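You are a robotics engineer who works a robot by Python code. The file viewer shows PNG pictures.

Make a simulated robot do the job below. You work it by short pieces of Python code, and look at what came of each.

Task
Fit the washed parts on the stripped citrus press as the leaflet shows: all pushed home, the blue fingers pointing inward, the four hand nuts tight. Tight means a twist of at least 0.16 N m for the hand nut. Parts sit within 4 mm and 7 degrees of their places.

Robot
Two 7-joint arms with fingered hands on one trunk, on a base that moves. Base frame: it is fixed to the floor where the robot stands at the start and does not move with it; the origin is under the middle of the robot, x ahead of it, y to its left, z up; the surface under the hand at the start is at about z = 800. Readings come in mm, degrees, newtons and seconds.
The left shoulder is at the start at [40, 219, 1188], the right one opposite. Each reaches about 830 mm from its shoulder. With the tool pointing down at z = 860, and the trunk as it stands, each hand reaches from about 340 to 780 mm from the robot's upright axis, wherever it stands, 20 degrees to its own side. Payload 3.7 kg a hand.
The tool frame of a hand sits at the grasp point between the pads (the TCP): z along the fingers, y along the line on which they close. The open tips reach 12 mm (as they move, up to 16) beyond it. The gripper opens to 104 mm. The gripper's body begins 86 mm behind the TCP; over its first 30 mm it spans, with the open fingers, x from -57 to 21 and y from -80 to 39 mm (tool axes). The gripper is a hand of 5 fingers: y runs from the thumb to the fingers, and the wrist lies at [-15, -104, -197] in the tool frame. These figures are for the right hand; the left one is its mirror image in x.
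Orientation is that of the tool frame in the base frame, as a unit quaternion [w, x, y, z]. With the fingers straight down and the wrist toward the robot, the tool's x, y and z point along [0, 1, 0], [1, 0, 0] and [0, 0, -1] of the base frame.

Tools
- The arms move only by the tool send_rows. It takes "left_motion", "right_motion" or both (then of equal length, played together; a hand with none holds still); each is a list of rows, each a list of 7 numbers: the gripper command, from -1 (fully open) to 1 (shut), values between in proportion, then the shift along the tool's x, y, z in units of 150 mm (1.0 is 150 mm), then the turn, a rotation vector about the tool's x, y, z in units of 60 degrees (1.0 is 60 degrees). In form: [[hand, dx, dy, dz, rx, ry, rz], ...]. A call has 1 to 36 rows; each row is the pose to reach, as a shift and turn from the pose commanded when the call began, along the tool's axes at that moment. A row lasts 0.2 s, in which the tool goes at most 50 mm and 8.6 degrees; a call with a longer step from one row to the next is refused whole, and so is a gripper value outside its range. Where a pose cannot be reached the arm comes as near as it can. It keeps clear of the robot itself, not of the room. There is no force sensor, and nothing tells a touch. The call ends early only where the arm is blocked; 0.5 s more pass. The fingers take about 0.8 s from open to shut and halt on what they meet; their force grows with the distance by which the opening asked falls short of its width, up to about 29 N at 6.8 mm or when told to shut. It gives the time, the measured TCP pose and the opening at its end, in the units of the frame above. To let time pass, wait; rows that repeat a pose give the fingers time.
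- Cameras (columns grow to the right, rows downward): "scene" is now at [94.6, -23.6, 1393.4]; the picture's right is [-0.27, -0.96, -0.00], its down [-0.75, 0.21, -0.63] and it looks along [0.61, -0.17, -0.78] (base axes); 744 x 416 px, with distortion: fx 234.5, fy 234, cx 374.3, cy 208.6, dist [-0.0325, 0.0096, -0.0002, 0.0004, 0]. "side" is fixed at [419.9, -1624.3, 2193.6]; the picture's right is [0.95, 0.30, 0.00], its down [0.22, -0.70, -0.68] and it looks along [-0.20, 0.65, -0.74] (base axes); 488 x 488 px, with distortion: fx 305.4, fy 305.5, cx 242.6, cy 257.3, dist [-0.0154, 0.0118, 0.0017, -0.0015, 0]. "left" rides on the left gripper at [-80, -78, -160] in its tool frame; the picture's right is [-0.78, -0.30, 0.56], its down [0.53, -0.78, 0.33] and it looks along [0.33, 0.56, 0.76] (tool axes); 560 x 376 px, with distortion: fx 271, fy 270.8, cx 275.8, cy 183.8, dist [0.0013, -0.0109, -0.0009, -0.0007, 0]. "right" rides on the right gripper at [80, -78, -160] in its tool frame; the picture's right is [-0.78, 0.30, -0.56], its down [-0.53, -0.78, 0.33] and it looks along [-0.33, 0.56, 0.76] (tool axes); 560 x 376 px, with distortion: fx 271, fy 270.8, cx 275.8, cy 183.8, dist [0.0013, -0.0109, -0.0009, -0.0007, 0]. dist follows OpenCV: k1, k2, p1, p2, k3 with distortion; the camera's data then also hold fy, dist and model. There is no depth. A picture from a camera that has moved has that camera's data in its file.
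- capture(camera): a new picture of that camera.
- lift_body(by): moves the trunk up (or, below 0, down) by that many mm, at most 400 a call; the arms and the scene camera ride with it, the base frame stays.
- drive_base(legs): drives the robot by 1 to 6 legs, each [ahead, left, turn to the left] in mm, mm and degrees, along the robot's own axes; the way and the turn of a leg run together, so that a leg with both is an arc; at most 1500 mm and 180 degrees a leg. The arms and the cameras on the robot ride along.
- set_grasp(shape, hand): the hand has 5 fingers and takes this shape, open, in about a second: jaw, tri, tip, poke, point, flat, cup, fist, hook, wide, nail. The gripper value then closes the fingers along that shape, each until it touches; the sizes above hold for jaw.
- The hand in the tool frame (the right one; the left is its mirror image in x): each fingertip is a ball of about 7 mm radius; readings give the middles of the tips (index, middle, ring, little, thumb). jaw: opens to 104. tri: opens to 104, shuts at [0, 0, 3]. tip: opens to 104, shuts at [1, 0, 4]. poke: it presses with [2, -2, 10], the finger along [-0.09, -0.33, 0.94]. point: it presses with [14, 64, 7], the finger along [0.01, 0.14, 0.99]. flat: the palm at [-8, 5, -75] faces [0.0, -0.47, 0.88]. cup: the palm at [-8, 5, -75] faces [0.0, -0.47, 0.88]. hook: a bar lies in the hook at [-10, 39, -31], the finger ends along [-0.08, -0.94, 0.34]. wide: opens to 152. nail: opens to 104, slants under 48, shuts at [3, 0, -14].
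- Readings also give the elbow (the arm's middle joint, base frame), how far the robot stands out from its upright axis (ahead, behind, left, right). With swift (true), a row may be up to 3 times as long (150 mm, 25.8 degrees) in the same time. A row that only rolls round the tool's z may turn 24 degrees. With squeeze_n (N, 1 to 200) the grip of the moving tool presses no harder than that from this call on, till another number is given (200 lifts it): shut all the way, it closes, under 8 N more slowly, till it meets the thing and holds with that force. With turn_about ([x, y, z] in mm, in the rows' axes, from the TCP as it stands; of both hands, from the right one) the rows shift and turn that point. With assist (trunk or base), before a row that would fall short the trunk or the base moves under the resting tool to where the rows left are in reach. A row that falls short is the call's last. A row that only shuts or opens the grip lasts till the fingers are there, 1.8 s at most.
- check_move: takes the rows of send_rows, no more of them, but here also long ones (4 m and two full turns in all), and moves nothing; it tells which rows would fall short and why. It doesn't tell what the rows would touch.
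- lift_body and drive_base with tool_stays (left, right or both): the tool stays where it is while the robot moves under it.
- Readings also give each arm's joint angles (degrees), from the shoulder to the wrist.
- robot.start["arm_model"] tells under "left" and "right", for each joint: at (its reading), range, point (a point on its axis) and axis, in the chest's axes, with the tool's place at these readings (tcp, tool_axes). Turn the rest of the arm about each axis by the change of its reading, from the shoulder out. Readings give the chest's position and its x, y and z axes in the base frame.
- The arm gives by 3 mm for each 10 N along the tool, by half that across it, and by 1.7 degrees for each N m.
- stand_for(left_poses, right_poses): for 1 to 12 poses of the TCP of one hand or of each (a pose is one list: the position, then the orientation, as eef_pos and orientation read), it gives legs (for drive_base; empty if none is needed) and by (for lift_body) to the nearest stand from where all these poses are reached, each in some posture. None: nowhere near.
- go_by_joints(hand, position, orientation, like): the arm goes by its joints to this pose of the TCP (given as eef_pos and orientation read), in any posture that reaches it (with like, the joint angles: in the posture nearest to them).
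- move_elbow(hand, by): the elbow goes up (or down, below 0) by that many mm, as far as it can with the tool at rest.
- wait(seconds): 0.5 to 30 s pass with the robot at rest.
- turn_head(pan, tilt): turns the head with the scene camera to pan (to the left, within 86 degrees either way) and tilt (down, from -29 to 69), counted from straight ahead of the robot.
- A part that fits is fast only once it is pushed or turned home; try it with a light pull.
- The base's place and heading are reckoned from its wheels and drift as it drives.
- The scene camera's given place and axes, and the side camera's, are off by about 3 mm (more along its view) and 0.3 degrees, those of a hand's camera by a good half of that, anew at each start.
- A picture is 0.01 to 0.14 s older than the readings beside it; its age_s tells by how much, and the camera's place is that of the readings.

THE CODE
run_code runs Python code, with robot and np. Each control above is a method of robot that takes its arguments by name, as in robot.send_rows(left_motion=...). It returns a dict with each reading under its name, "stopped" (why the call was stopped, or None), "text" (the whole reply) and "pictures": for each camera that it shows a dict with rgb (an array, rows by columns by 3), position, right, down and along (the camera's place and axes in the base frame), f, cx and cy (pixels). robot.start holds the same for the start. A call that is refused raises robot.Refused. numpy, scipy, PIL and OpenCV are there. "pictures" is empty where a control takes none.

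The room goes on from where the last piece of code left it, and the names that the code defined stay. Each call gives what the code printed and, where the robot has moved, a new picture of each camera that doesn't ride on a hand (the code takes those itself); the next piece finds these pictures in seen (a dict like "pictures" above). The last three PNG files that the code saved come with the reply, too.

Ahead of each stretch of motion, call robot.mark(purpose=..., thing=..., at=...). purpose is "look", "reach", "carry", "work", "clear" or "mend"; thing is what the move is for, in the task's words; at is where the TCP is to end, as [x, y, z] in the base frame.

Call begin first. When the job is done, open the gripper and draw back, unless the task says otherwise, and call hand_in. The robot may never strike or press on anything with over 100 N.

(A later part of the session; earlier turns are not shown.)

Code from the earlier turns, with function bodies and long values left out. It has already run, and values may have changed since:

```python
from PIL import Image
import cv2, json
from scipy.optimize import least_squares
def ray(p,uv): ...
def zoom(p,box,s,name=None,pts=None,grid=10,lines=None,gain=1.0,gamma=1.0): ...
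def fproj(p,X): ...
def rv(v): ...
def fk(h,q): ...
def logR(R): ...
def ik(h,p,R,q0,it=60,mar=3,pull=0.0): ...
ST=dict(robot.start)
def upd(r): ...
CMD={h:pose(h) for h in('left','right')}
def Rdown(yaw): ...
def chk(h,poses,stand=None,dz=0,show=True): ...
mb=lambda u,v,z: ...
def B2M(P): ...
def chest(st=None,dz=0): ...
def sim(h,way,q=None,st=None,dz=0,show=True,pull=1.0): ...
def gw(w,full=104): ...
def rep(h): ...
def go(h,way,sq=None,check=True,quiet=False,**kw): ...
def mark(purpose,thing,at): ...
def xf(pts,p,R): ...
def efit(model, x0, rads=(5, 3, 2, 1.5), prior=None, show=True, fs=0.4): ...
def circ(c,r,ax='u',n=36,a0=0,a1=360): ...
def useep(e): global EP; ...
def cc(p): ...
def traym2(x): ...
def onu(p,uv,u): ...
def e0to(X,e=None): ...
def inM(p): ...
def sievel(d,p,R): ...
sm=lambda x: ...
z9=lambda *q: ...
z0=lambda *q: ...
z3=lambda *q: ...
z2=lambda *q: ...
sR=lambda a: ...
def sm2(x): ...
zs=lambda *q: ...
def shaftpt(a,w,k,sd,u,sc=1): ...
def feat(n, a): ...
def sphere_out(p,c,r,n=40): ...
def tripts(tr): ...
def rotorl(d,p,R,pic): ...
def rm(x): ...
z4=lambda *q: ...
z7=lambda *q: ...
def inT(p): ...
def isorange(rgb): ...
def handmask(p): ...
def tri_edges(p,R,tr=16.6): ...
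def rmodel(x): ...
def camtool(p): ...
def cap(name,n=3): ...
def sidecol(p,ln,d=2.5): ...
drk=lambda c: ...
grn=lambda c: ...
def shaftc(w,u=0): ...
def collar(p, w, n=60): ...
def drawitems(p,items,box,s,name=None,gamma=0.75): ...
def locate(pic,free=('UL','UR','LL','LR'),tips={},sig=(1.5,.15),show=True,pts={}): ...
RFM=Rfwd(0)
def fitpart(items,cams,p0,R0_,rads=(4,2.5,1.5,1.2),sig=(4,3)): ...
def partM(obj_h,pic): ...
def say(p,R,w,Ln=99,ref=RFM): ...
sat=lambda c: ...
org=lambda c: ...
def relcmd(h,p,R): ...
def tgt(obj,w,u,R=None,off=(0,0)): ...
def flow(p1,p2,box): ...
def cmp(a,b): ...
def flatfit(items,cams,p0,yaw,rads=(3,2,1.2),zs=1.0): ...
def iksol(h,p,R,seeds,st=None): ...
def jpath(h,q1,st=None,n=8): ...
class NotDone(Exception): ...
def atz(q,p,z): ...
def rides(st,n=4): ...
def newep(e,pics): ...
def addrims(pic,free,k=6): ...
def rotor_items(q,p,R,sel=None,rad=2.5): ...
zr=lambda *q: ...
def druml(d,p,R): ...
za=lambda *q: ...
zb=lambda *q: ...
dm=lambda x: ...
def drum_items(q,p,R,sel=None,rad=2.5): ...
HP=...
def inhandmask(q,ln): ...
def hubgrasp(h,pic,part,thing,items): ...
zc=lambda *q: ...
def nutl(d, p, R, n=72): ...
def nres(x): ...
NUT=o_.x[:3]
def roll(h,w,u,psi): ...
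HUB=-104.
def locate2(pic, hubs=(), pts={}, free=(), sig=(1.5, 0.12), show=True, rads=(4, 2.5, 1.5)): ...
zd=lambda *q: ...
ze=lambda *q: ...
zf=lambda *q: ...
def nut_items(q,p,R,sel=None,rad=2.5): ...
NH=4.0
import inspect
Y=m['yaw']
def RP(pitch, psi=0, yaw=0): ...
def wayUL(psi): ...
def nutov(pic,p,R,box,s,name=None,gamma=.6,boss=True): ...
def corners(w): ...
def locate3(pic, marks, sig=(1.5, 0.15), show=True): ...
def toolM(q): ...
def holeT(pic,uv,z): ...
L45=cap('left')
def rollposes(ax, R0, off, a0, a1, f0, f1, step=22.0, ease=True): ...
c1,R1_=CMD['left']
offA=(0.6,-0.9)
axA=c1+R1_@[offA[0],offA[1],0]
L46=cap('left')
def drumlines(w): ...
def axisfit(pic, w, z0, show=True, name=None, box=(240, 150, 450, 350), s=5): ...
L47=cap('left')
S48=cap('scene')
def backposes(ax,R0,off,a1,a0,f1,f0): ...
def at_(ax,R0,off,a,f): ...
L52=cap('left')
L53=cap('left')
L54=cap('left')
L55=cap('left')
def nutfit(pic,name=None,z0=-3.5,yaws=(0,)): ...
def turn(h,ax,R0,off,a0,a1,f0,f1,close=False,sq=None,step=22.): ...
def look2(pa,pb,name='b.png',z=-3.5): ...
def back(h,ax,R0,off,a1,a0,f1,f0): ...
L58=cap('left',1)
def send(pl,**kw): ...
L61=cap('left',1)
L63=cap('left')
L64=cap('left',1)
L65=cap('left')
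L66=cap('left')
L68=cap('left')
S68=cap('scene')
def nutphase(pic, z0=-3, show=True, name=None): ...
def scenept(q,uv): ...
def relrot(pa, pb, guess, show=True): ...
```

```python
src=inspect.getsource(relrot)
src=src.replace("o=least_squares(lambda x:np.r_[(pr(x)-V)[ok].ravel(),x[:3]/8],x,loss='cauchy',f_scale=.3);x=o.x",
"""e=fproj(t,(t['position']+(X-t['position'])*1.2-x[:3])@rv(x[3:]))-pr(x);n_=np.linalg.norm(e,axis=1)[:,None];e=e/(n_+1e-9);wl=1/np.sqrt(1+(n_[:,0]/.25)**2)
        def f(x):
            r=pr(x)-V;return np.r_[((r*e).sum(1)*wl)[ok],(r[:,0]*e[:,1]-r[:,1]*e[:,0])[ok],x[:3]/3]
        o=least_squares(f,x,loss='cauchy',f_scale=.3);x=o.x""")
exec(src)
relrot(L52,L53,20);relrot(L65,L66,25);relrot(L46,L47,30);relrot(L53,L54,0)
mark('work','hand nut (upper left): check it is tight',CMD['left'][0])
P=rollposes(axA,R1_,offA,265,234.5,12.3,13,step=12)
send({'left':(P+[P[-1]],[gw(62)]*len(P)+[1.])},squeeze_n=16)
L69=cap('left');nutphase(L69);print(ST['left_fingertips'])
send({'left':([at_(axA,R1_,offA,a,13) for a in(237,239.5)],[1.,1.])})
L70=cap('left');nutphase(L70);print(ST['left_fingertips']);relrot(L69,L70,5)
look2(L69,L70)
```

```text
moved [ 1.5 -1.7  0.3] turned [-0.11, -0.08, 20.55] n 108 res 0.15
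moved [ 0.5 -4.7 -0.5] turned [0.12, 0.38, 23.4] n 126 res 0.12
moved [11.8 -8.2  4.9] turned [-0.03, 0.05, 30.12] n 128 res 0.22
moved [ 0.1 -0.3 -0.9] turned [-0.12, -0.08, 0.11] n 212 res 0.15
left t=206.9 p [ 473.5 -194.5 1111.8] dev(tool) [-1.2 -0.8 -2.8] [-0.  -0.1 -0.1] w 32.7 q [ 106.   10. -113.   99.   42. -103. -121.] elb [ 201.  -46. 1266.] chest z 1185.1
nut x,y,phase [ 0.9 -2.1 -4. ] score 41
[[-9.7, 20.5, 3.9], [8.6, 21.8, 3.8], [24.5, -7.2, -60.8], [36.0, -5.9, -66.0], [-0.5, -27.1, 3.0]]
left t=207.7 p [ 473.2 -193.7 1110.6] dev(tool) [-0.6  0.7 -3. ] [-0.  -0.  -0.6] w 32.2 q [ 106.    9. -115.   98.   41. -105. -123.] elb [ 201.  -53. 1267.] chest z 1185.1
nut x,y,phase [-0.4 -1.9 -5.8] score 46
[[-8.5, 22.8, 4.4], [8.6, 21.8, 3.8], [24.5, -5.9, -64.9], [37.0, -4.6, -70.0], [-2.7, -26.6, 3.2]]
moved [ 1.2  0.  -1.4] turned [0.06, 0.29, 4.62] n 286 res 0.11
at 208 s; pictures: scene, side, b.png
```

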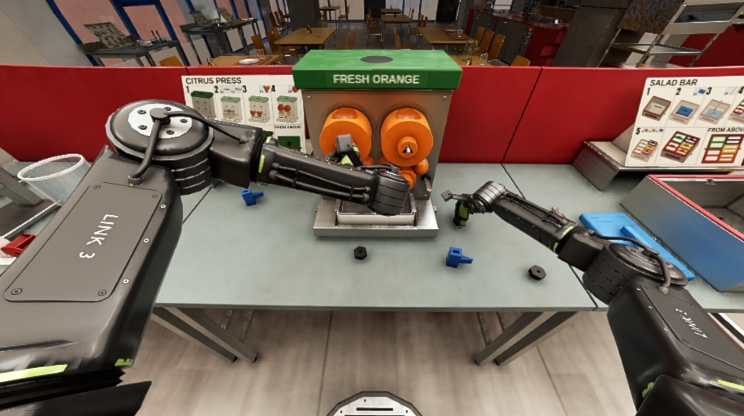

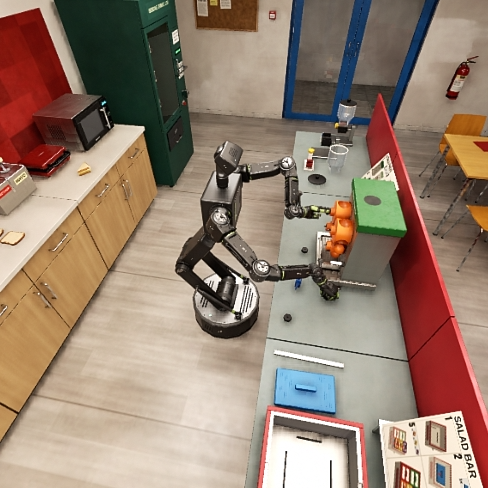

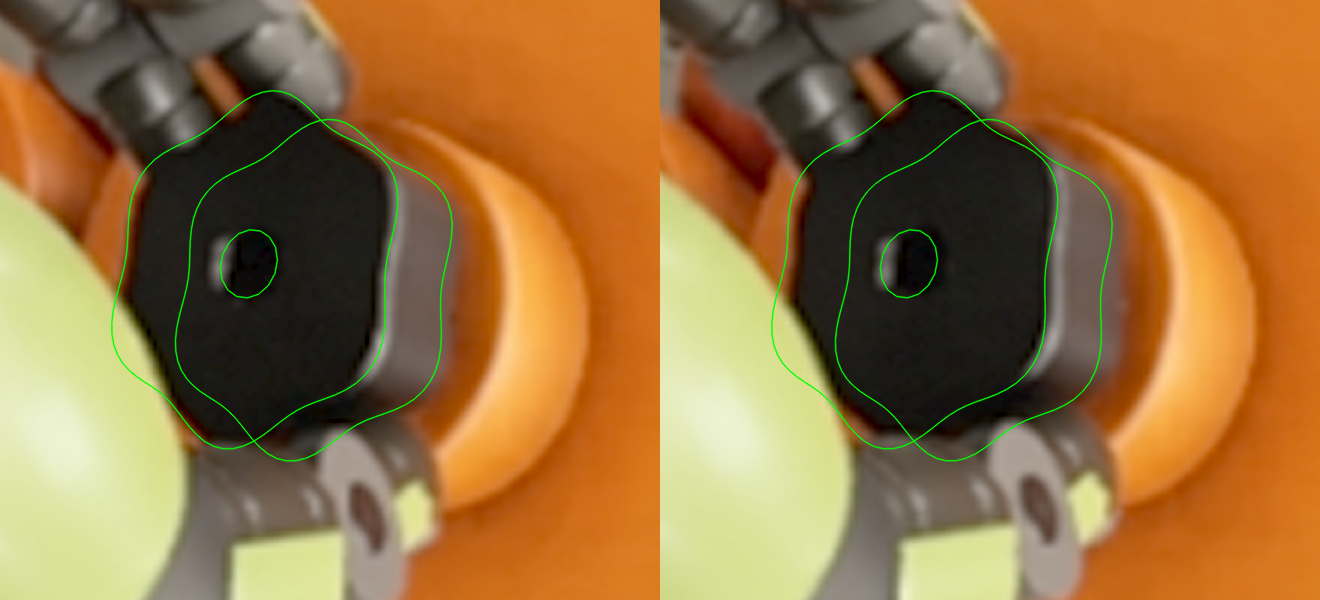

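```python
send({'left':([at_(axA,R1_,offA,a,13) for a in(243.5,246.5)],[1.,1.])})
L71=cap('left');nutphase(L71);print(ST['left_fingertips']);relrot(L70,L71,7);relrot(L69,L71,12)
look2(L69,L71)
```

```text
left t=208.6 p [ 472.7 -194.7 1110.9] dev(tool) [-0.3 -0.1 -3.6] [ 0.1 -0.1 -0.8] w 32.5 q [ 106.    7. -118.   97.   40. -107. -126.] elb [ 203.  -63. 1270.] chest z 1185.1
nut x,y,phase [ -1.5  -2.2 -12.6] score 52
[[-8.5, 22.8, 4.4], [8.8, 21.2, 2.4], [24.9, -3.9, -65.0], [37.0, -4.6, -70.0], [-1.9, -27.0, 3.3]]
moved [ 2.5 -0.6 -0.7] turned [0.27, -0.06, 6.54] n 276 res 0.17
moved [ 4.9 -1.9 -0.6] turned [0.13, 0.22, 11.28] n 236 res 0.16
at 209 s; pictures: scene, side, b.png
```

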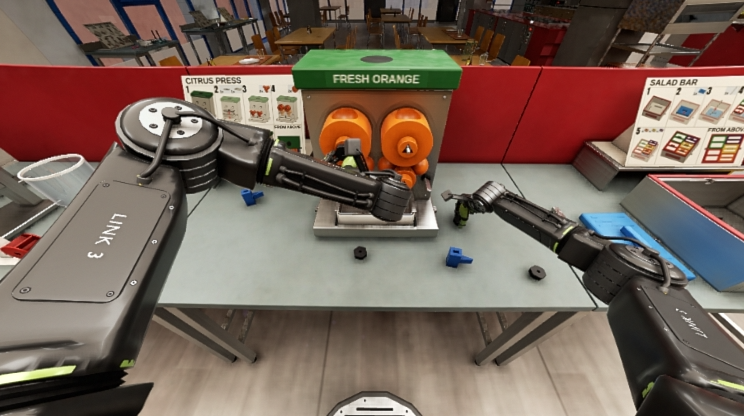

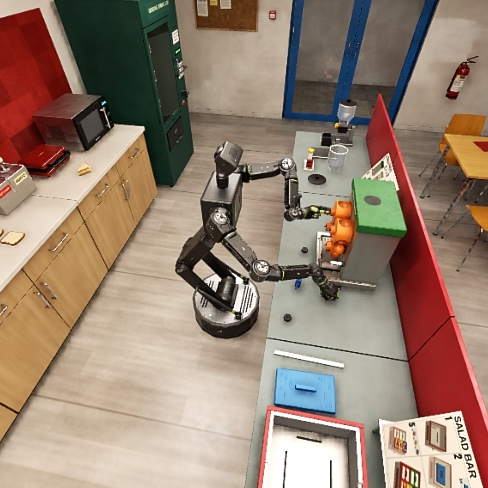

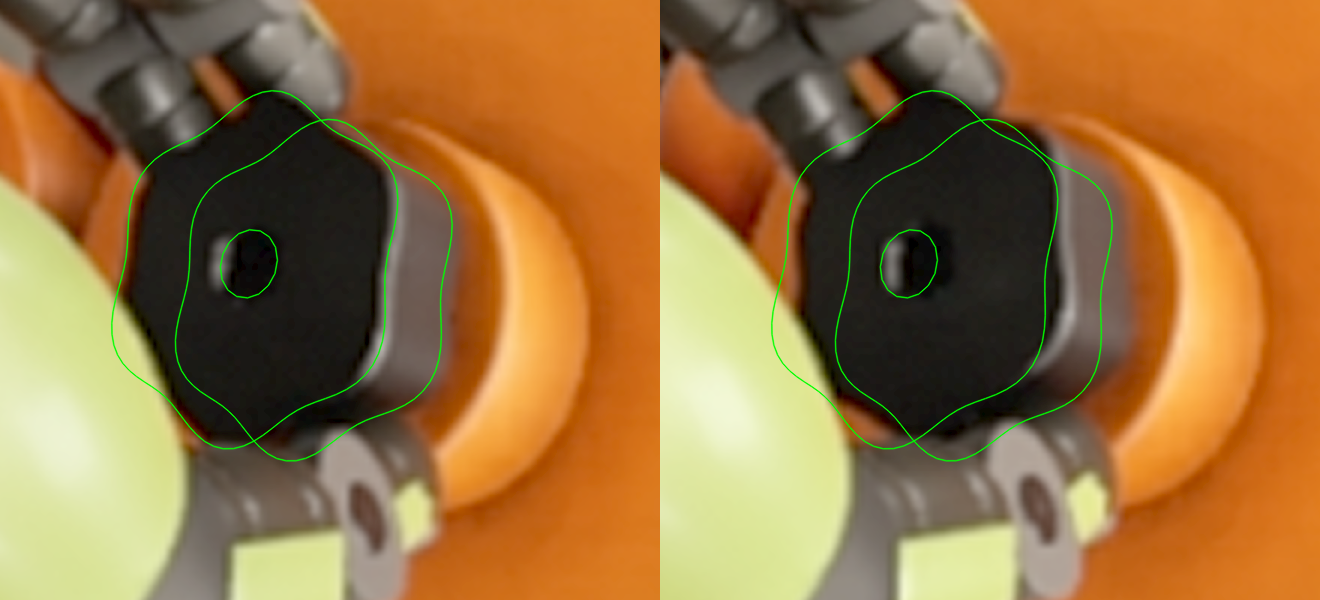

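```python
gB=mb(-201.8,45.9,818.5);RB=Rdown(Y-15.7)
pb=at_(axA,R1_,offA,246.5,-22)
q=sim('left',[pb]+[at_(axA,R1_,offA,a,-22) for a in(180,120,60,30)]+[(mb(-215,70,1030),RP(65,15,-5)),(mb(-225,50,900),RP(15,0,-15)),(gB+[0,0,40],RB),(gB,RB)])
print('to LL')
def wayLL(psi): return [(gB+[0,0,35],RB),(mb(-215,65,935),RP(45,psi*.4,-6)),(mb(*shaftc('LL',-185))+[0,0,-8],RP(85,psi*.9)),(mb(*shaftc('LL',-168)),RP(90,psi))]
q=sim('left',wayLL(-20),q=q)
q2=sim('left',[roll('left','LL',-128,a) for a in range(-20,311,30)],q=q)
print([ (j['range']) for j in robot.start['arm_model']['left']['joints']] if 'joints' in robot.start['arm_model']['left'] else robot.start['arm_model']['left'].keys())
```

```text
[ 441. -198. 1111.] [ 108.    6. -118.  103.   43. -111. -123.] elb [ 204.  -67. 1273.] err 0.0 maxstep 3
   [ 442. -199. 1109.] [101.  28. -97. 114.  45. -83. -89.] elb [ 170.   46. 1238.] err 0.0 maxstep 3
   [ 442. -200. 1109.] [ 77.  46. -77. 121.  27. -48. -53.] elb [ 106.  120. 1137.] err 0.0 maxstep 4
   [ 442. -200. 1110.] [ 29.  30. -36. 118. -14. -19. -11.] elb [ 32.  47. 947.] err 0.0 maxstep 6
   [ 442. -200. 1111.] [ 14.   4. -18. 113. -21.  -3.  -6.] elb [ -7. -93. 882.] err 0.0 maxstep 5
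   [ 383. -216. 1030.] [  0.   2. -21. 127. -15. -26.   0.] elb [ -77. -116.  868.] err 0.0 maxstep 5
   [ 375. -237.  900.] [ 15.  -4. -21. 116.  -4. -80.   6.] elb [   4. -137.  884.] err 0.0 maxstep 7
   [ 399. -238.  858.] [ 25.  -5. -20. 100.   0. -88.   6.] elb [  56. -136.  907.] err 0.0 maxstep 6
   [ 399. -238.  818.] [ 22.  -3. -22.  96.   1. -81.   8.] elb [  41. -128.  899.] err 0.0 maxstep 4
to LL
   [ 399. -238.  853.] [ 25.  -3. -22.  99.   2. -87.   9.] elb [  56. -125.  907.] err 0.0 maxstep 3
   [ 384. -221.  935.] [  0.  -1. -28. 120. -38. -46.  37.] elb [ -76. -130.  868.] err 0.0 maxstep 7
   [ 412. -205.  991.] [   5.    1.  -32.   97. -119.  -46.  127.] elb [ -54. -122.  871.] err 0.0 maxstep 25
   [ 429. -203.  999.] [  10.    2.  -34.   90. -121.  -52.  134.] elb [ -25. -113.  876.] err 0.0 maxstep 7
   [ 469. -198.  999.] [  18.    2.  -35.   82. -118.  -53.  136.] elb [  14. -109.  888.] err 0.0 maxstep 4
   [ 469. -198.  999.] [  20.   14.  -41.   87. -120.  -43.  120.] elb [ 15. -41. 898.] err 0.0 maxstep 3
   [ 469. -198.  999.] [  22.   24.  -42.   95. -118.  -26.   99.] elb [ 13.  10. 917.] err 0.0 maxstep 5
   [ 469. -198.  999.] [  17.   19.  -27.  102. -118.    8.   72.] elb [ -2. -11. 902.] err 0.0 maxstep 8
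   [ 469. -198.  999.] [  19.   14.  -21.  108. -142.   37.   69.] elb [ 14. -35. 900.] err 0.0 maxstep 8
   [ 469. -198.  999.] [  28.   16.  -28.  111. -158.   59.   65.] elb [ 51. -24. 921.] err 0.0 maxstep 5
   [ 469. -198.  999.] [  58.   30.  -67.  110. -161.   72.   83.] elb [ 129.   51. 1040.] err 0.2 maxstep 16
   [ 469. -198.  999.] [  72.   23.  -85.  104. -160.   89.   74.] elb [ 174.   22. 1095.] err 0.0 maxstep 3
   [ 469. -198.  999.] [  83.   14. -104.   97. -156.  101.   66.] elb [ 204.  -26. 1144.] err 0.0 maxstep 4
   [ 469. -198.  999.] [  91.    2. -124.   89. -150.  108.   58.] elb [ 219.  -86. 1181.] err 0.0 maxstep 3
   [ 469. -198.  999.] [  95.  -10. -143.   83. -144.  112.   47.] elb [ 220. -147. 1194.] err 0.0 maxstep 5
   [ 469. -198.  999.] [  92.   -5. -144.   82. -161.  112.   17.] elb [ 221. -124. 1182.] err 37.3 maxstep 5
dict_keys(['at', 'range', 'point', 'axis', 'slides', 'tcp', 'tool_axes'])
at 209 s; pictures: none, as the robot has not moved
```

```python
G62=gw(62)
P1=[CMD['left'],at_(axA,R1_,offA,246.5,8),at_(axA,R1_,offA,243,-12),at_(axA,R1_,offA,235,-24)]
P2=rollposes(axA,R1_,offA,235,45,-24,-24)
mark('clear','hand nut (upper left)',P2[-1][0])
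send({'left':(P1+P2,[G62]*(len(P1)+len(P2)))},quiet=True)
mark('reach','hand nut (second, for the lower left)',gB)
go('left',[(mb(-215,70,1040),RP(68,25,-5)),(mb(-222,50,905),RP(18,0,-14)),(gB+[0,0,38],RB),(gB,RB,dict(v=18))],v=44,w=8,blend=30)
L72=cap('left');q=inT(L72);nB=fitpart(nut_items,[q],np.array([0,0,-3.5]),np.eye(3),sig=(4,1));print(nB[0].round(1),np.degrees(logR(nB[1])).round(1))
drawitems(q,fitpart.items,(180,120,380,290),5,'a.png');S72=cap('scene');zoom(S72,(280,100,460,280),6,'c.png',grid=0,gamma=.8)
```

```text
left t=216.4 p [ 398.6 -240.2  817.6] dev(tool) [-1.9 -0.1  0.9] [-0.3  0.2 -0. ] w 62.0 q [ 32.  14. -42.  96.  14. -78.  29.] elb [ 67. -38. 930.] chest z 1187.9
n 104 median |res| 0.23 inl 0.93
[ 2.3 -1.4 -3.4] [0.2 0.8 0.8]
at 216 s; pictures: scene, side, a.png, c.png
```

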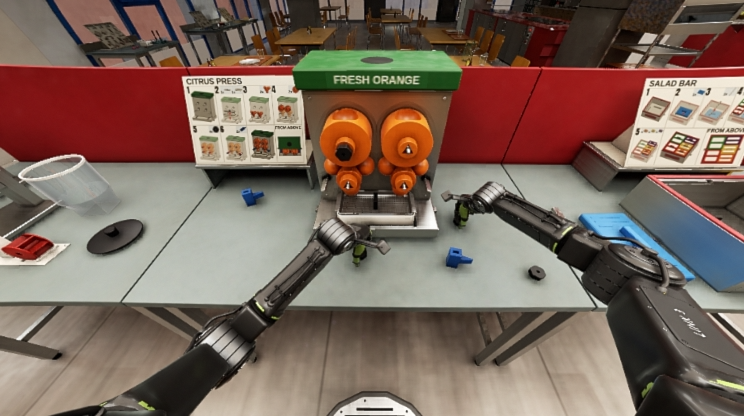

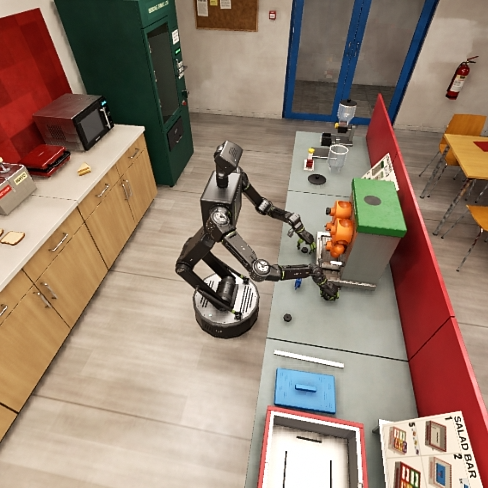

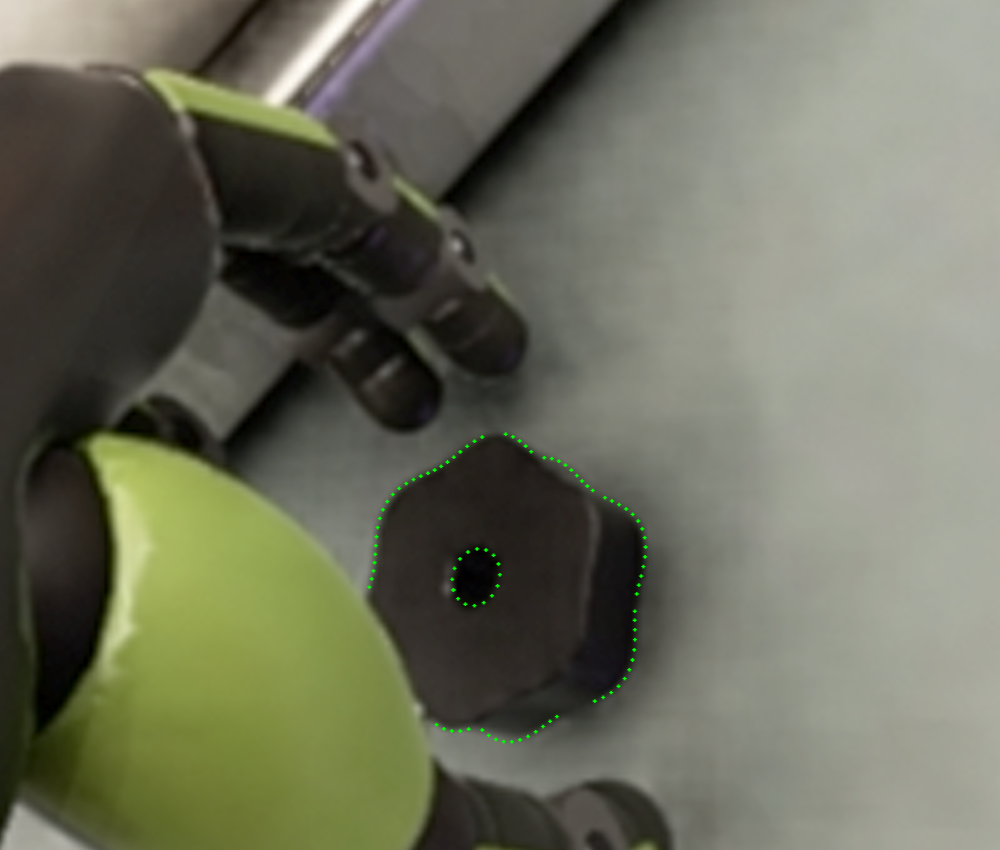

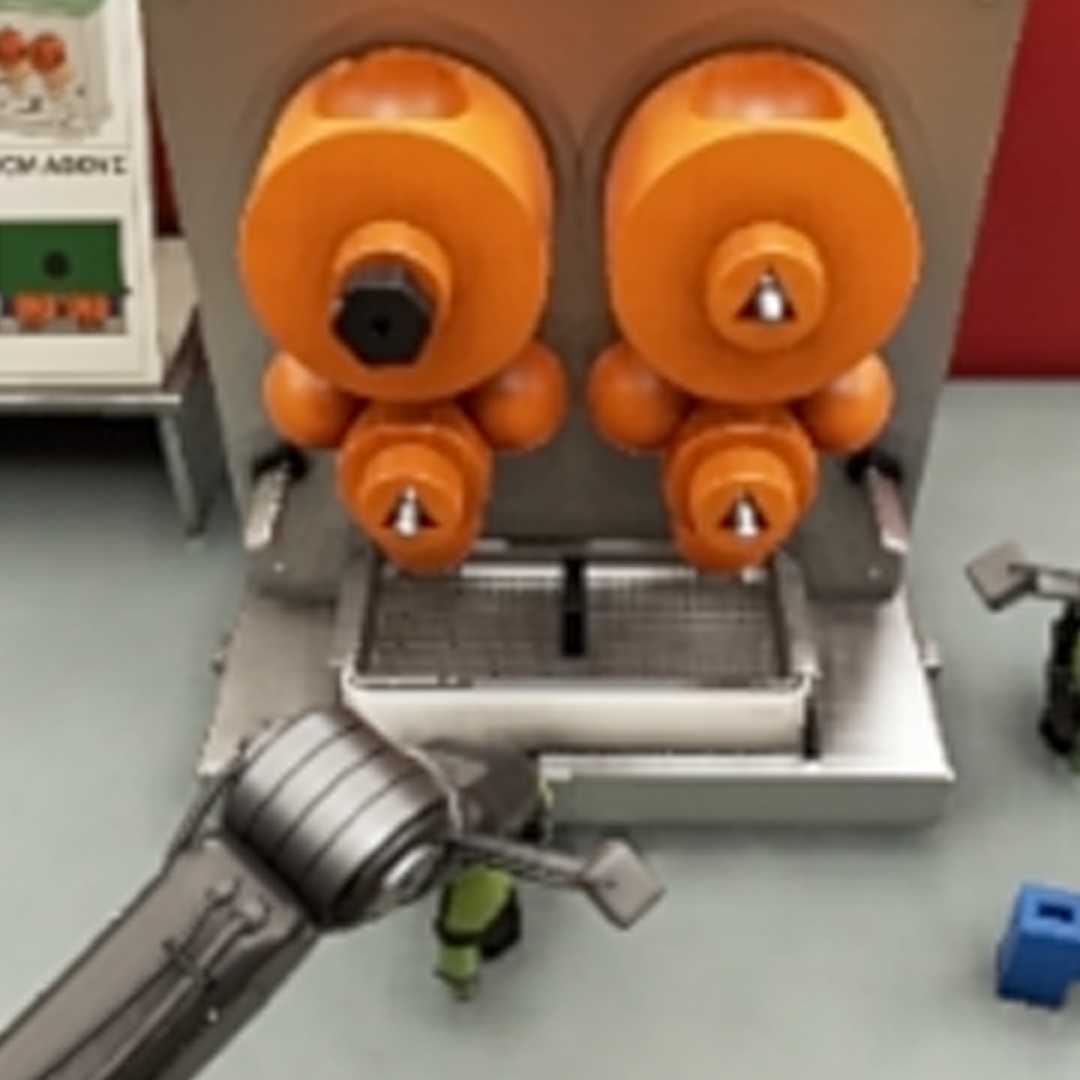

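```python
c,R=CMD['left'];gB=c+R@[2.0,-0.7,0]
send({'left':([(gB,R),(gB,R)],[G62,1.])},squeeze_n=20,check=False)
L73=cap('left');print(ST['left_fingertips']);assert 28<ST['left_width']<40
way=[(gB+[0,0,35],RB),(mb(-212,65,935),RP(45,0,-6)),(mb(*shaftc('LL',-185))+[0,0,-6],RP(85,0)),(mb(*shaftc('LL',-168))+rv([0,0,Y])@[0,1,0],RP(90,0))]
mark('carry','hand nut (lower left)',way[-1][0])
go('left',way,v=44,w=8,blend=30)
L74=cap('left');print(ST['left_fingertips'],ST.get("left joints allow a turn about the tool's z of"))
look2(L73,L74,'a.png')
zoom(L74,(0,0,560,376),2,'b.png',grid=0,gamma=.8)
zoom(L74,(460,110,550,190),10,'c.png')
```

```text
left t=218.1 p [ 397.2 -237.6  818.6] dev(tool) [-1.5 -1.2 -0.1] [-0.3  0.2 -0. ] w 34.6 q [ 32.  14. -42.  97.  14. -77.  28.] elb [ 70. -34. 933.] chest z 1187.9
[[-9.4, 22.2, 4.7], [9.2, 24.0, 3.6], [24.3, -7.2, -58.0], [35.7, -9.1, -63.0], [-0.4, -26.7, 3.4]]
left t=221.4 p [ 425.8 -201.8  999.8] dev(tool) [ 0.1  1.  -3. ] [-0.5  0.1 -0. ] w 31.4 q [  15.   15.  -44.   94. -114.  -52.  119.] elb [-10. -37. 894.] chest z 1186.6
[[-8.9, 22.2, 3.6], [9.8, 22.3, 4.1], [24.9, -4.8, -66.5], [36.7, -5.1, -70.5], [-0.4, -26.7, 3.4]] [130.0, -70.0]
at 221 s; pictures: scene, side, a.png, b.png, c.png
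```

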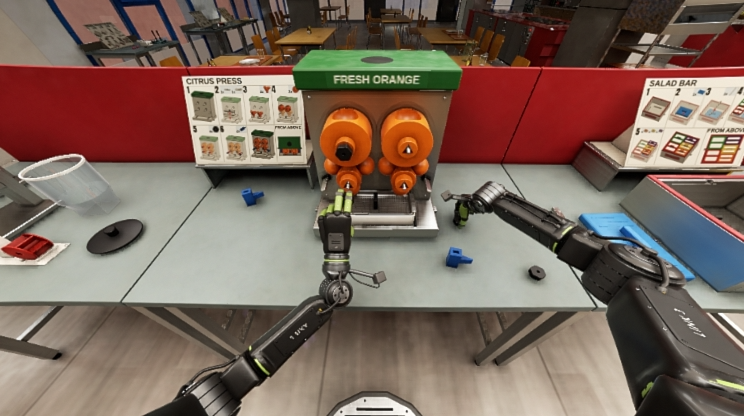

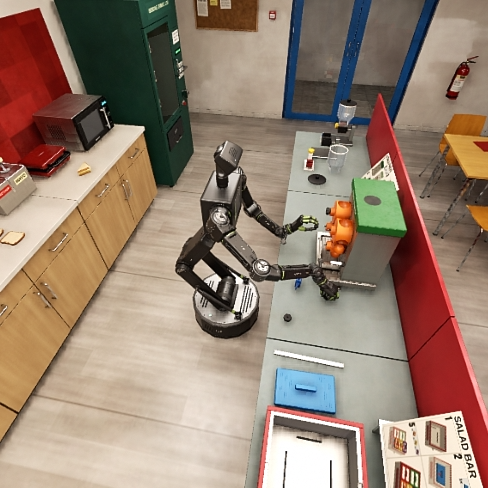

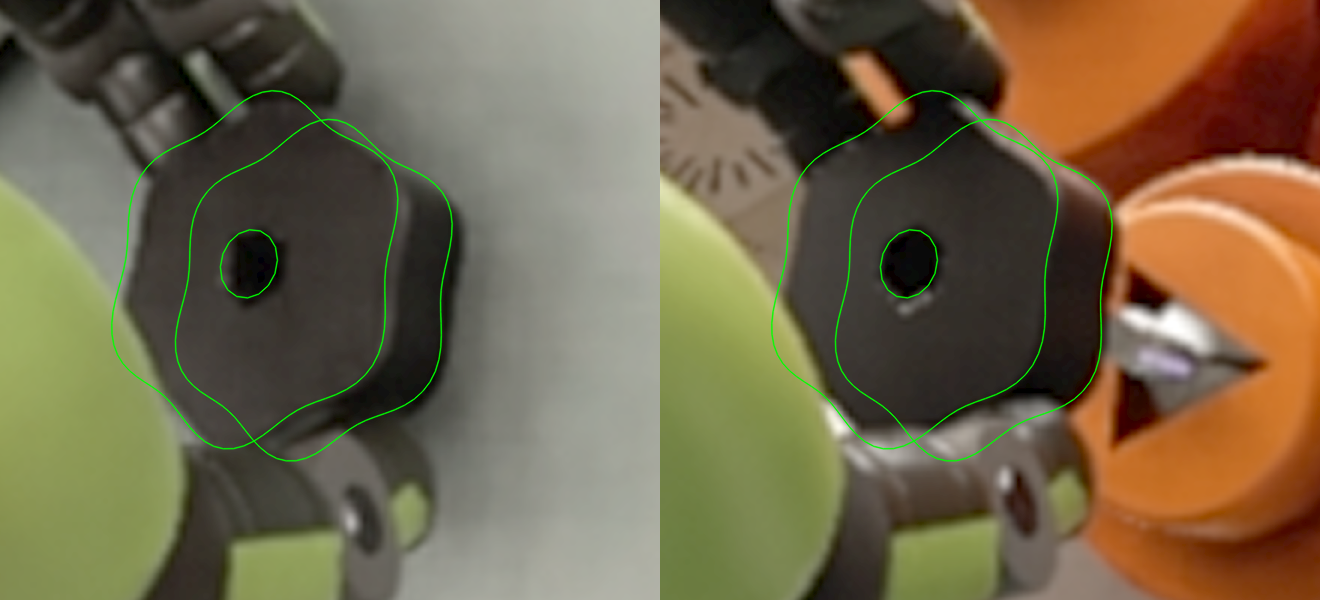

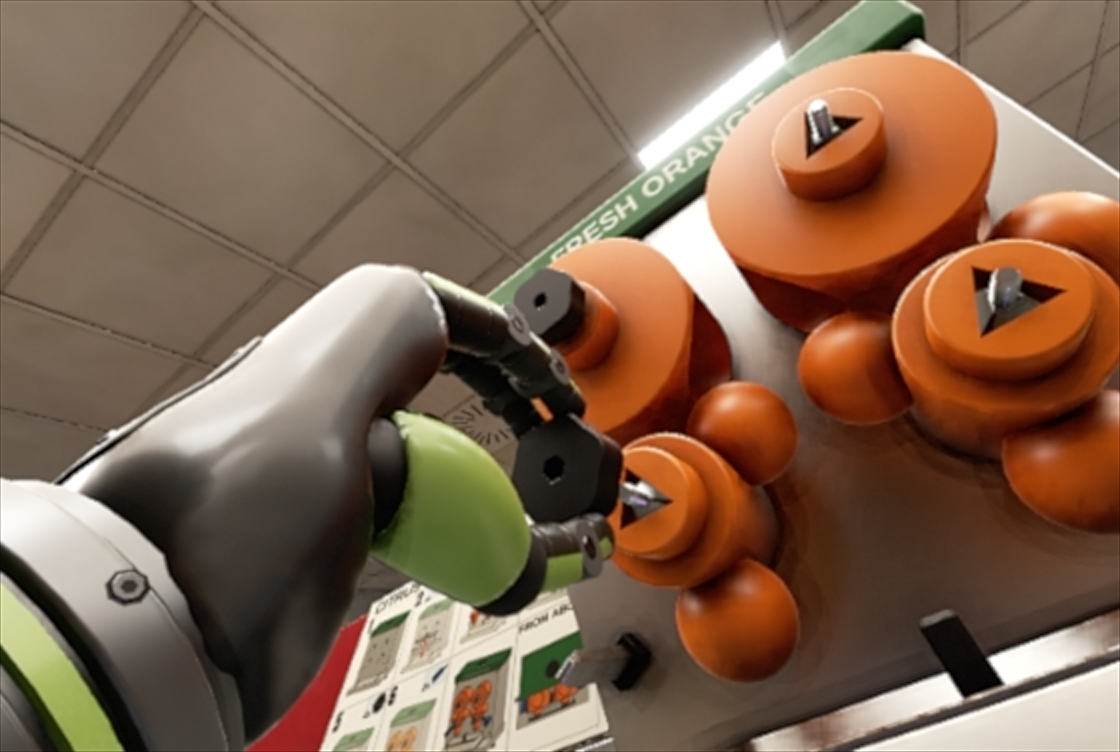

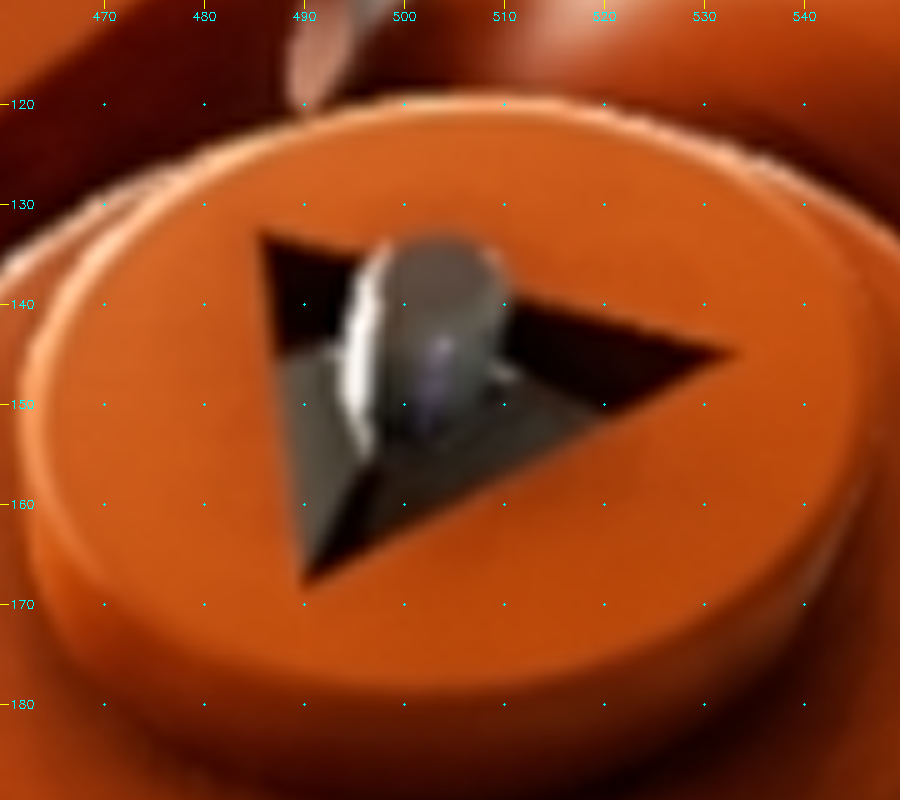

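```python
l74=locate3(L74,[('LLc',(336.8,250.5)),('LLc',(308.6,265.2)),('LRc',(485.3,132.3)),('LRc',(533.7,145)),('LRc',(489.8,168.7)),('LRtip',(503.6,137.2),.4)])
tp,tR=toolM(l74);print('tool M',tp.round(1),np.degrees(logR(RFM.T@tR)).round(2),'cmd',B2M(CMD['left'][0]).round(1))
sB=tR.T@(shaftc('LL',-119.6)-tp);print('stud tip in tool',sB.round(1),'hole',holeT(L74,(276.4,233.8),-3.5))
am=robot.start['arm_model']['left'];print(am['range'])
c2,R2_=CMD['left'];offB=(0.6,-0.9);axB=c2+R2_@[sB[0],sB[1],35]
for a in(130,180,240,290):
    print(a,end=' ');chk('left',[at_(axB,R2_,offB,0,7)]+rollposes(axB,R2_,offB,0,a,7,7))
```

```text
left corr [2.27, 0.35, 2.73, 0.04, 0.02, 0.08] res px [[-0.5, -0.2], [0.4, -0.3], [-0.0, 0.2], [-0.5, -0.3], [0.0, -0.4], [0.3, 0.8]]
tool M [-169.9   76.6  999.7] [-0.3  0.1  0.1] cmd [-168.    79.   998.8]
stud tip in tool [ 1.4 -1.2 50.3] hole [ 0.6 -1.4 -3.5]
[[-66.0, 170.0], [-23.0, 147.0], [-147.0, 147.0], [2.0, 144.0], [-164.0, 164.0], [-115.0, 115.0], [-172.0, 172.0]]
130 every row is in reach
180 every row is in reach
240 every row is in reach
290 every row is in reach
at 221 s; pictures: scene, side
```

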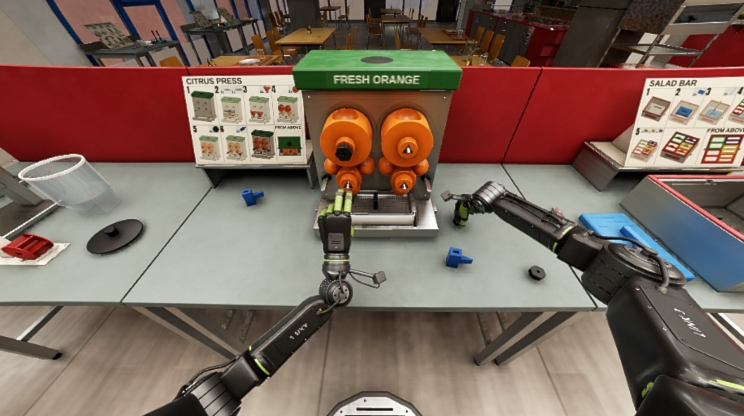

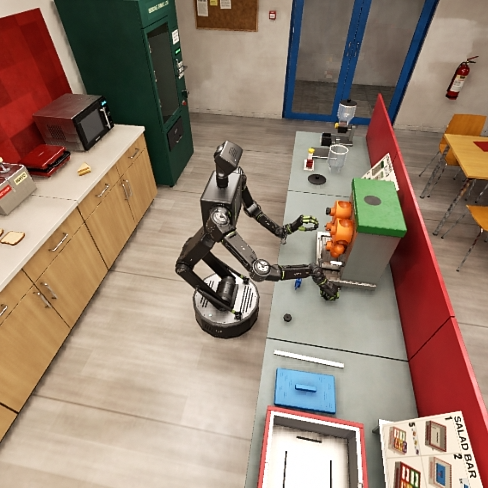

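```python
def swivel(h,q,dz,st=None,tz=0):
    cp,cR=chest(st,tz);p,R,pts,_=fk(h,q);z0=pts[3][2];q=np.array(q,float)
    for k in range(400):
        P_,R_,pts,axs=fk(h,q)
        if (pts[3][2]-z0-dz)*np.sign(dz)>=0: break
        J=np.vstack([np.cross(axs,P_-pts).T,200*axs.T]);n=np.linalg.svd(J)[2][-1]
        if (fk(h,q+n)[2][3][2]-pts[3][2])*dz<0: n=-n
        q,e=ik(h,p,R,q+n*1.5)
    return q
q0=np.array(ST['left_joint angles'])
for dz in(0,40,80,130):
    q=swivel('left',q0,dz) if dz else q0
    print('elbow +',dz,q.round(0))
    for pull in(0,1.):
        q2,w_,mx,Q=sim('left',[at_(axB,R2_,offB,a,7) for a in range(0,291,10)],q=q,show=False,pull=pull)
        print('   pull',pull,'err %.0f maxstep %.0f'%(w_,mx),[Q[int(i)].round(0)[4:].tolist() for i in np.linspace(0,len(Q)-1,7)])
for tz in(-60,-112):
    cp,cR=chest((ST['robot x, y, heading']),tz);p,R=at_(axB,R2_,offB,0,7)
    q,e=ik('left',cR.T@(p-cp),cR.T@R,q0,it=100,pull=1.)
    q2,w_,mx,Q=sim('left',[at_(axB,R2_,offB,a,7) for a in range(0,291,10)],q=q,show=False,st=ST['robot x, y, heading'],dz=tz)
    print(tz,'err %.0f maxstep %.0f'%(w_,mx),[Q[int(i)].round(0)[4:].tolist() for i in np.linspace(0,len(Q)-1,7)])
```

```text
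elbow + 0 [  15.   15.  -44.   94. -114.  -52.  119.]
   pull 0 err 12 maxstep 11 [[-114.0, -52.0, 121.0], [-116.0, -27.0, 99.0], [-136.0, 27.0, 72.0], [-161.0, 62.0, 73.0], [-161.0, 88.0, 73.0], [-161.0, 108.0, 53.0], [-149.0, 112.0, 37.0]]
   pull 1.0 err 12 maxstep 15 [[-114.0, -52.0, 121.0], [-111.0, -31.0, 96.0], [-133.0, 31.0, 64.0], [-161.0, 62.0, 73.0], [-160.0, 88.0, 74.0], [-151.0, 105.0, 61.0], [-149.0, 112.0, 37.0]]
elbow + 40 [ 30.  25. -66.  94. -96. -69. 114.]
   pull 0 err 12 maxstep 9 [[-96.0, -68.0, 116.0], [-94.0, -45.0, 91.0], [-44.0, -27.0, 21.0], [9.0, -43.0, -28.0], [46.0, -57.0, -60.0], [55.0, -87.0, -99.0], [31.0, -112.0, -143.0]]
   pull 1.0 err 12 maxstep 9 [[-96.0, -68.0, 116.0], [-93.0, -45.0, 91.0], [-44.0, -27.0, 21.0], [11.0, -43.0, -33.0], [40.0, -69.0, -74.0], [45.0, -96.0, -106.0], [31.0, -112.0, -143.0]]
elbow + 80 [ 42.  28. -83.  94. -85. -81. 114.]
   pull 0 err 12 maxstep 7 [[-84.0, -79.0, 116.0], [-83.0, -58.0, 92.0], [-49.0, -34.0, 35.0], [5.0, -42.0, -13.0], [47.0, -56.0, -58.0], [55.0, -87.0, -99.0], [31.0, -112.0, -143.0]]
   pull 1.0 err 12 maxstep 8 [[-85.0, -79.0, 116.0], [-84.0, -56.0, 91.0], [-48.0, -32.0, 31.0], [9.0, -43.0, -26.0], [43.0, -65.0, -69.0], [47.0, -94.0, -105.0], [31.0, -112.0, -143.0]]
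elbow + 130 [  57.   27. -104.   94.  -73.  -95.  116.]
   pull 0 err 12 maxstep 7 [[-72.0, -93.0, 119.0], [-71.0, -72.0, 95.0], [-50.0, -47.0, 51.0], [1.0, -41.0, -1.0], [47.0, -56.0, -58.0], [55.0, -87.0, -99.0], [31.0, -112.0, -143.0]]
   pull 1.0 err 12 maxstep 7 [[-72.0, -92.0, 119.0], [-76.0, -66.0, 94.0], [-50.0, -38.0, 40.0], [6.0, -42.0, -17.0], [45.0, -61.0, -64.0], [50.0, -92.0, -103.0], [31.0, -112.0, -143.0]]
-60 err 7 maxstep 15 [[-106.0, -43.0, 112.0], [-93.0, -14.0, 72.0], [-19.0, -28.0, 1.0], [27.0, -45.0, -45.0], [48.0, -69.0, -79.0], [50.0, -95.0, -109.0], [37.0, -112.0, -142.0]]
-112 err 0 maxstep 9 [[-98.0, -36.0, 100.0], [-62.0, -19.0, 47.0], [-8.0, -30.0, -2.0], [37.0, -43.0, -49.0], [57.0, -67.0, -83.0], [56.0, -92.0, -112.0], [42.0, -111.0, -143.0]]
at 221 s; pictures: none, as the robot has not moved
```

```python
upd(robot.move_elbow(hand='left',by=70));rep('left');print(ST.get("left joints allow a turn about the tool's z of"))
L75=cap('left');print(flow(L74,L75,(470,120,545,180)),flow(L74,L75,(310,225,345,275)))
```

```text
left t=222.8 p [ 426.  -201.3  999.6] dev(tool) [ 0.6  0.8 -2.7] [-0.3  0.1  0. ] w 31.4 q [ 39.  27. -78.  94. -88. -78. 113.] elb [ 69.  28. 963.] chest z 1186.6
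[130.0, -70.0]
[ 0.5 -1.6] [ 0.2 -1.3]
at 223 s; pictures: scene, side
```

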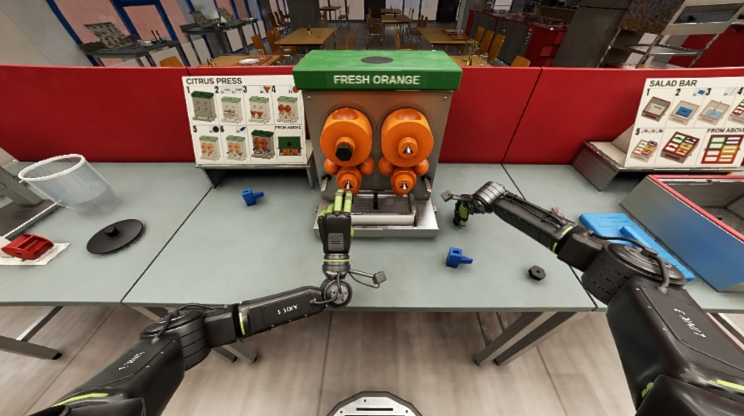

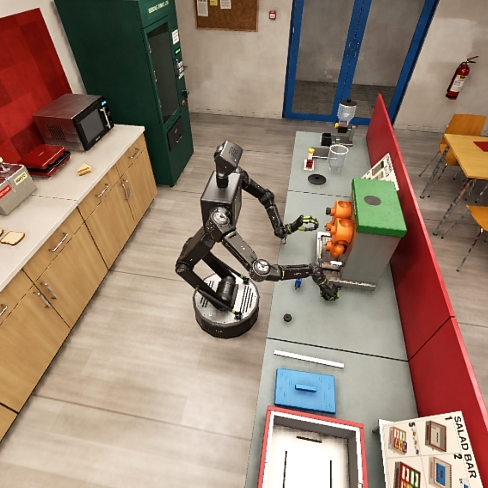

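```python
dl=np.array([.2,-1.3]);dr=np.array([.5,-1.6])
l75=locate3(L75,[('LLc',(336.8,250.5)+dl),('LLc',(308.6,265.2)+dl),('LRc',(485.3,132.3)+dr),('LRc',(533.7,145)+dr),('LRc',(489.8,168.7)+dr),('LRtip',(503.6,137.2)+dr,.4)])
tp,tR=toolM(l75);sB=tR.T@(shaftc('LL',-119.6)-tp);print(sB.round(1))
offB=(0.6,-1.1);axB=c2+R2_@[sB[0]-.2,sB[1],sB[2]-14.5]
go('left',[at_(axB,R2_,offB,0,-12),at_(axB,R2_,offB,0,11)+(dict(v=6),)],v=14,blend=4)
L76=cap('left');print(ST['left_fingertips'],ST.get("left joints allow a turn about the tool's z of"))
look2(L45,L76,'a.png');zoom(L76,(440,60,560,180),8,'b.png',gamma=.8)
```

```text
left corr [2.19, 0.69, 2.62, 0.01, 0.01, 0.05] res px [[-0.4, -0.1], [0.5, -0.2], [-0.1, 0.3], [-0.4, -0.5], [-0.0, -0.4], [0.3, 0.6]]
[ 0.6 -0.5 50. ]
left t=224.4 p [ 469.6 -198.5 1001.5] dev(tool) [-1.4  2.1 -5.6] [-0.4 -0.   0. ] w 31.5 q [ 42.  24. -77.  85. -87. -74. 119.] elb [ 88.  14. 968.] chest z 1186.6
[[-8.9, 22.2, 3.6], [9.8, 22.3, 4.1], [24.9, -4.8, -66.5], [36.7, -5.1, -70.5], [-0.7, -26.9, 3.3]] [290.0, -110.0]
at 224 s; pictures: scene, side, a.png, b.png
```

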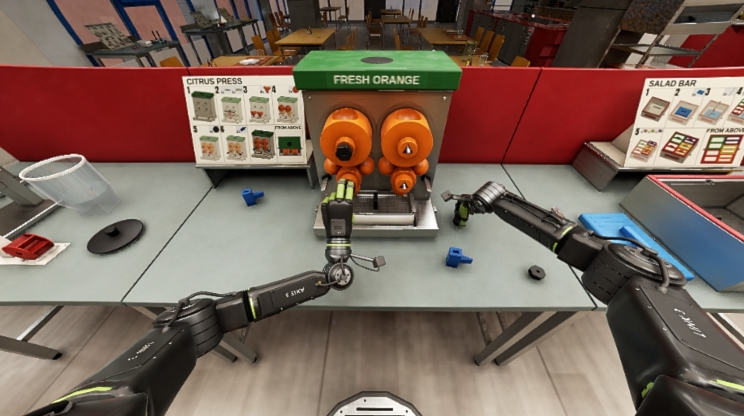

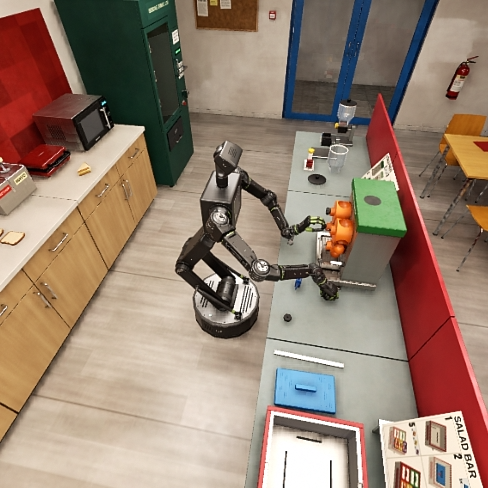

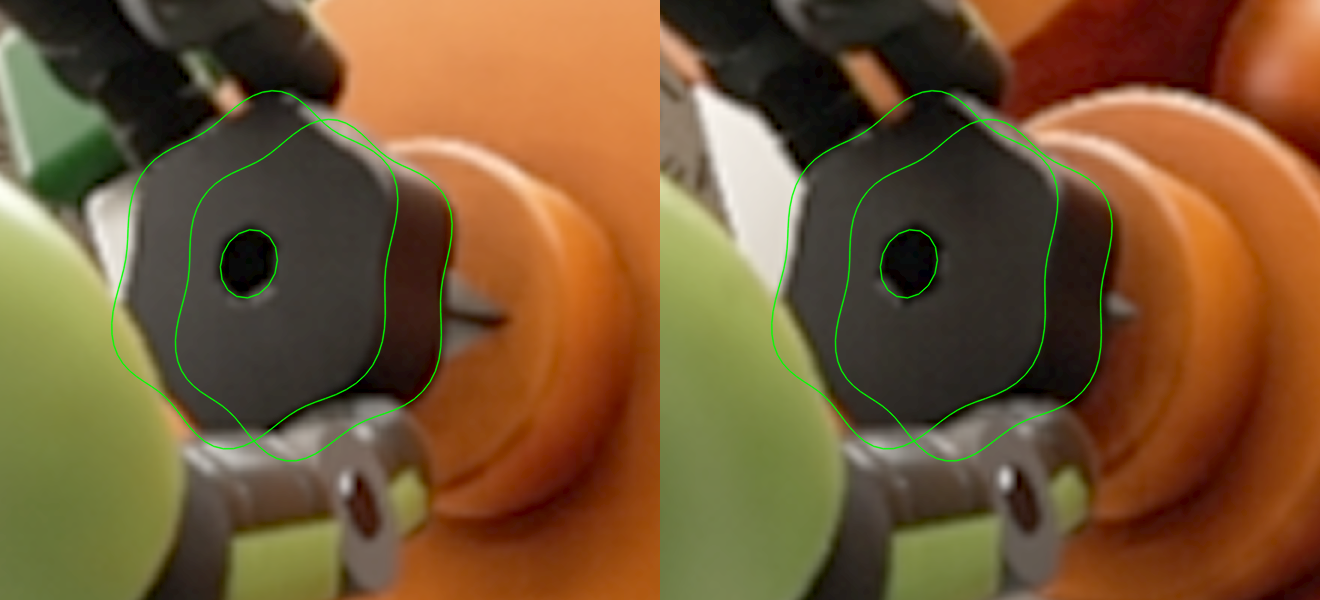

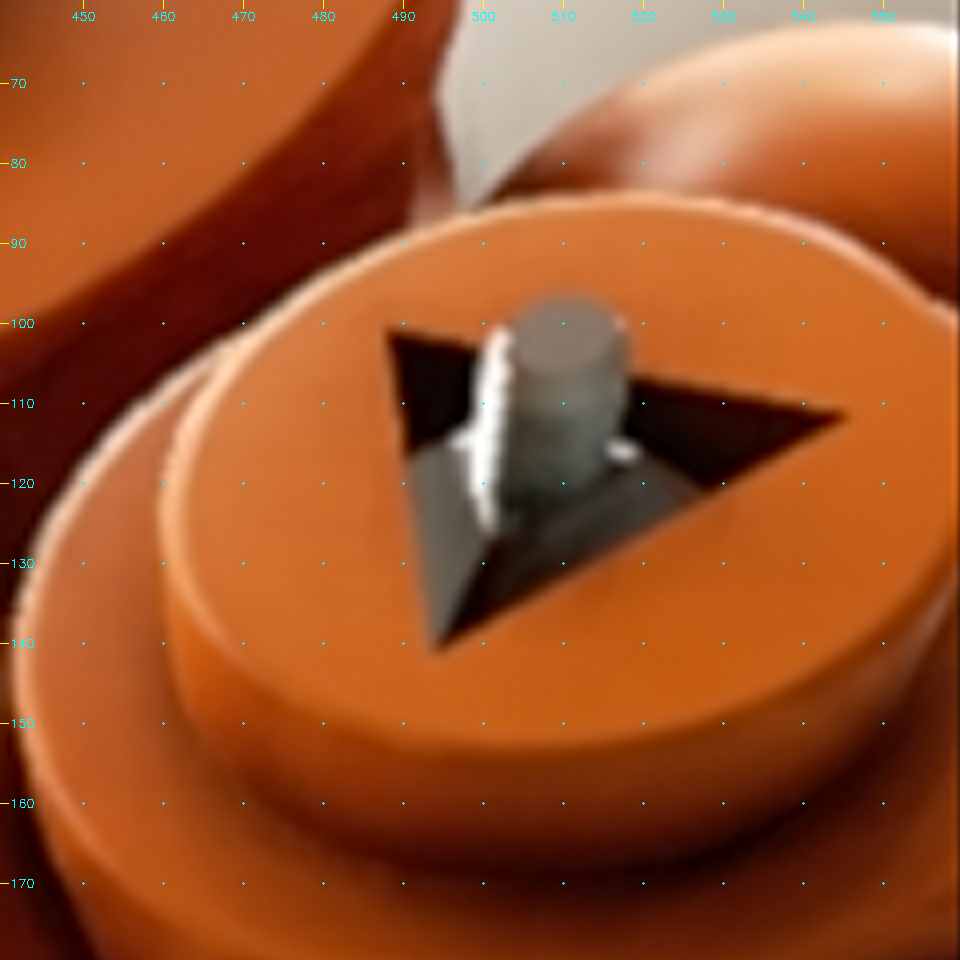

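```python
l76=locate3(L76,[('LLc',(315.3,241.7)),('LRc',(487.6,100.6)),('LRc',(546,111.3)),('LRc',(493.8,141.7)),('LRtip',(510.6,101.3),.4)])
tp,tR=toolM(l76);print('tool M',tp.round(1),'cmd',B2M(CMD['left'][0]).round(1),'stud tip in tool',(tR.T@(shaftc('LL',-119.6)-tp)).round(1))
```

```text
left corr [1.24, -0.69, 0.65, 0.06, 0.01, 0.02] res px [[-0.0, -0.1], [0.2, -0.3], [-0.3, -0.2], [-0.2, -0.6], [0.2, 0.9]]
tool M [-128.3   77.3  999.8] cmd [-121.5   78.8  999.4] stud tip in tool [ 0.8 -1.1  8.7]
at 224 s; pictures: none, as the robot has not moved
```

```python
mark('work','hand nut (lower left): screw on',CMD['left'][0])
P=[at_(axB,R2_,offB,6,10)]+rollposes(axB,R2_,offB,6,280,10,10)
send({'left':(P,[1.]*len(P))})
L77=cap('left');print(ST['left_fingertips'],ST.get("left joints allow a turn about the tool's z of"));nutphase(L77)
send({'left':([at_(axB,R2_,offB,280,f) for f in(7,4)],[1.,1.])})
L78=cap('left');relrot(L77,L78,0);print(flow(L77,L78,(262,220,290,246)))
look2(L77,L78)
```

```text
left t=228.1 p [ 468.4 -195.2 1001.7] dev(tool) [-2.5  0.8 -5.4] [-0.1 -0.5 -0.1] w 31.5 q [  90.   -4. -136.   83.   25. -116. -140.] elb [ 218. -117. 1176.] chest z 1187.6
[[-7.8, 20.9, 4.5], [9.8, 22.3, 4.1], [24.9, -4.8, -66.5], [36.7, -5.1, -70.5], [0.5, -26.1, 3.0]] [10.0, -270.0]
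nut x,y,phase [ 1.  -1.7  3.8] score 40
left t=229.0 p [ 468.7 -196.  1002.3] dev(tool) [-3.2  0.1  0.8] [-0.  -0.5 -0. ] w 31.0 q [  91.   -5. -138.   84.   28. -116. -138.] elb [ 218. -125. 1179.] chest z 1191.9
moved [ 0.2 -0.1 -1. ] turned [-0.08, -0.24, 0.01] n 240 res 0.09
[0.7 0.3]
at 229 s; pictures: scene, side, b.png
```

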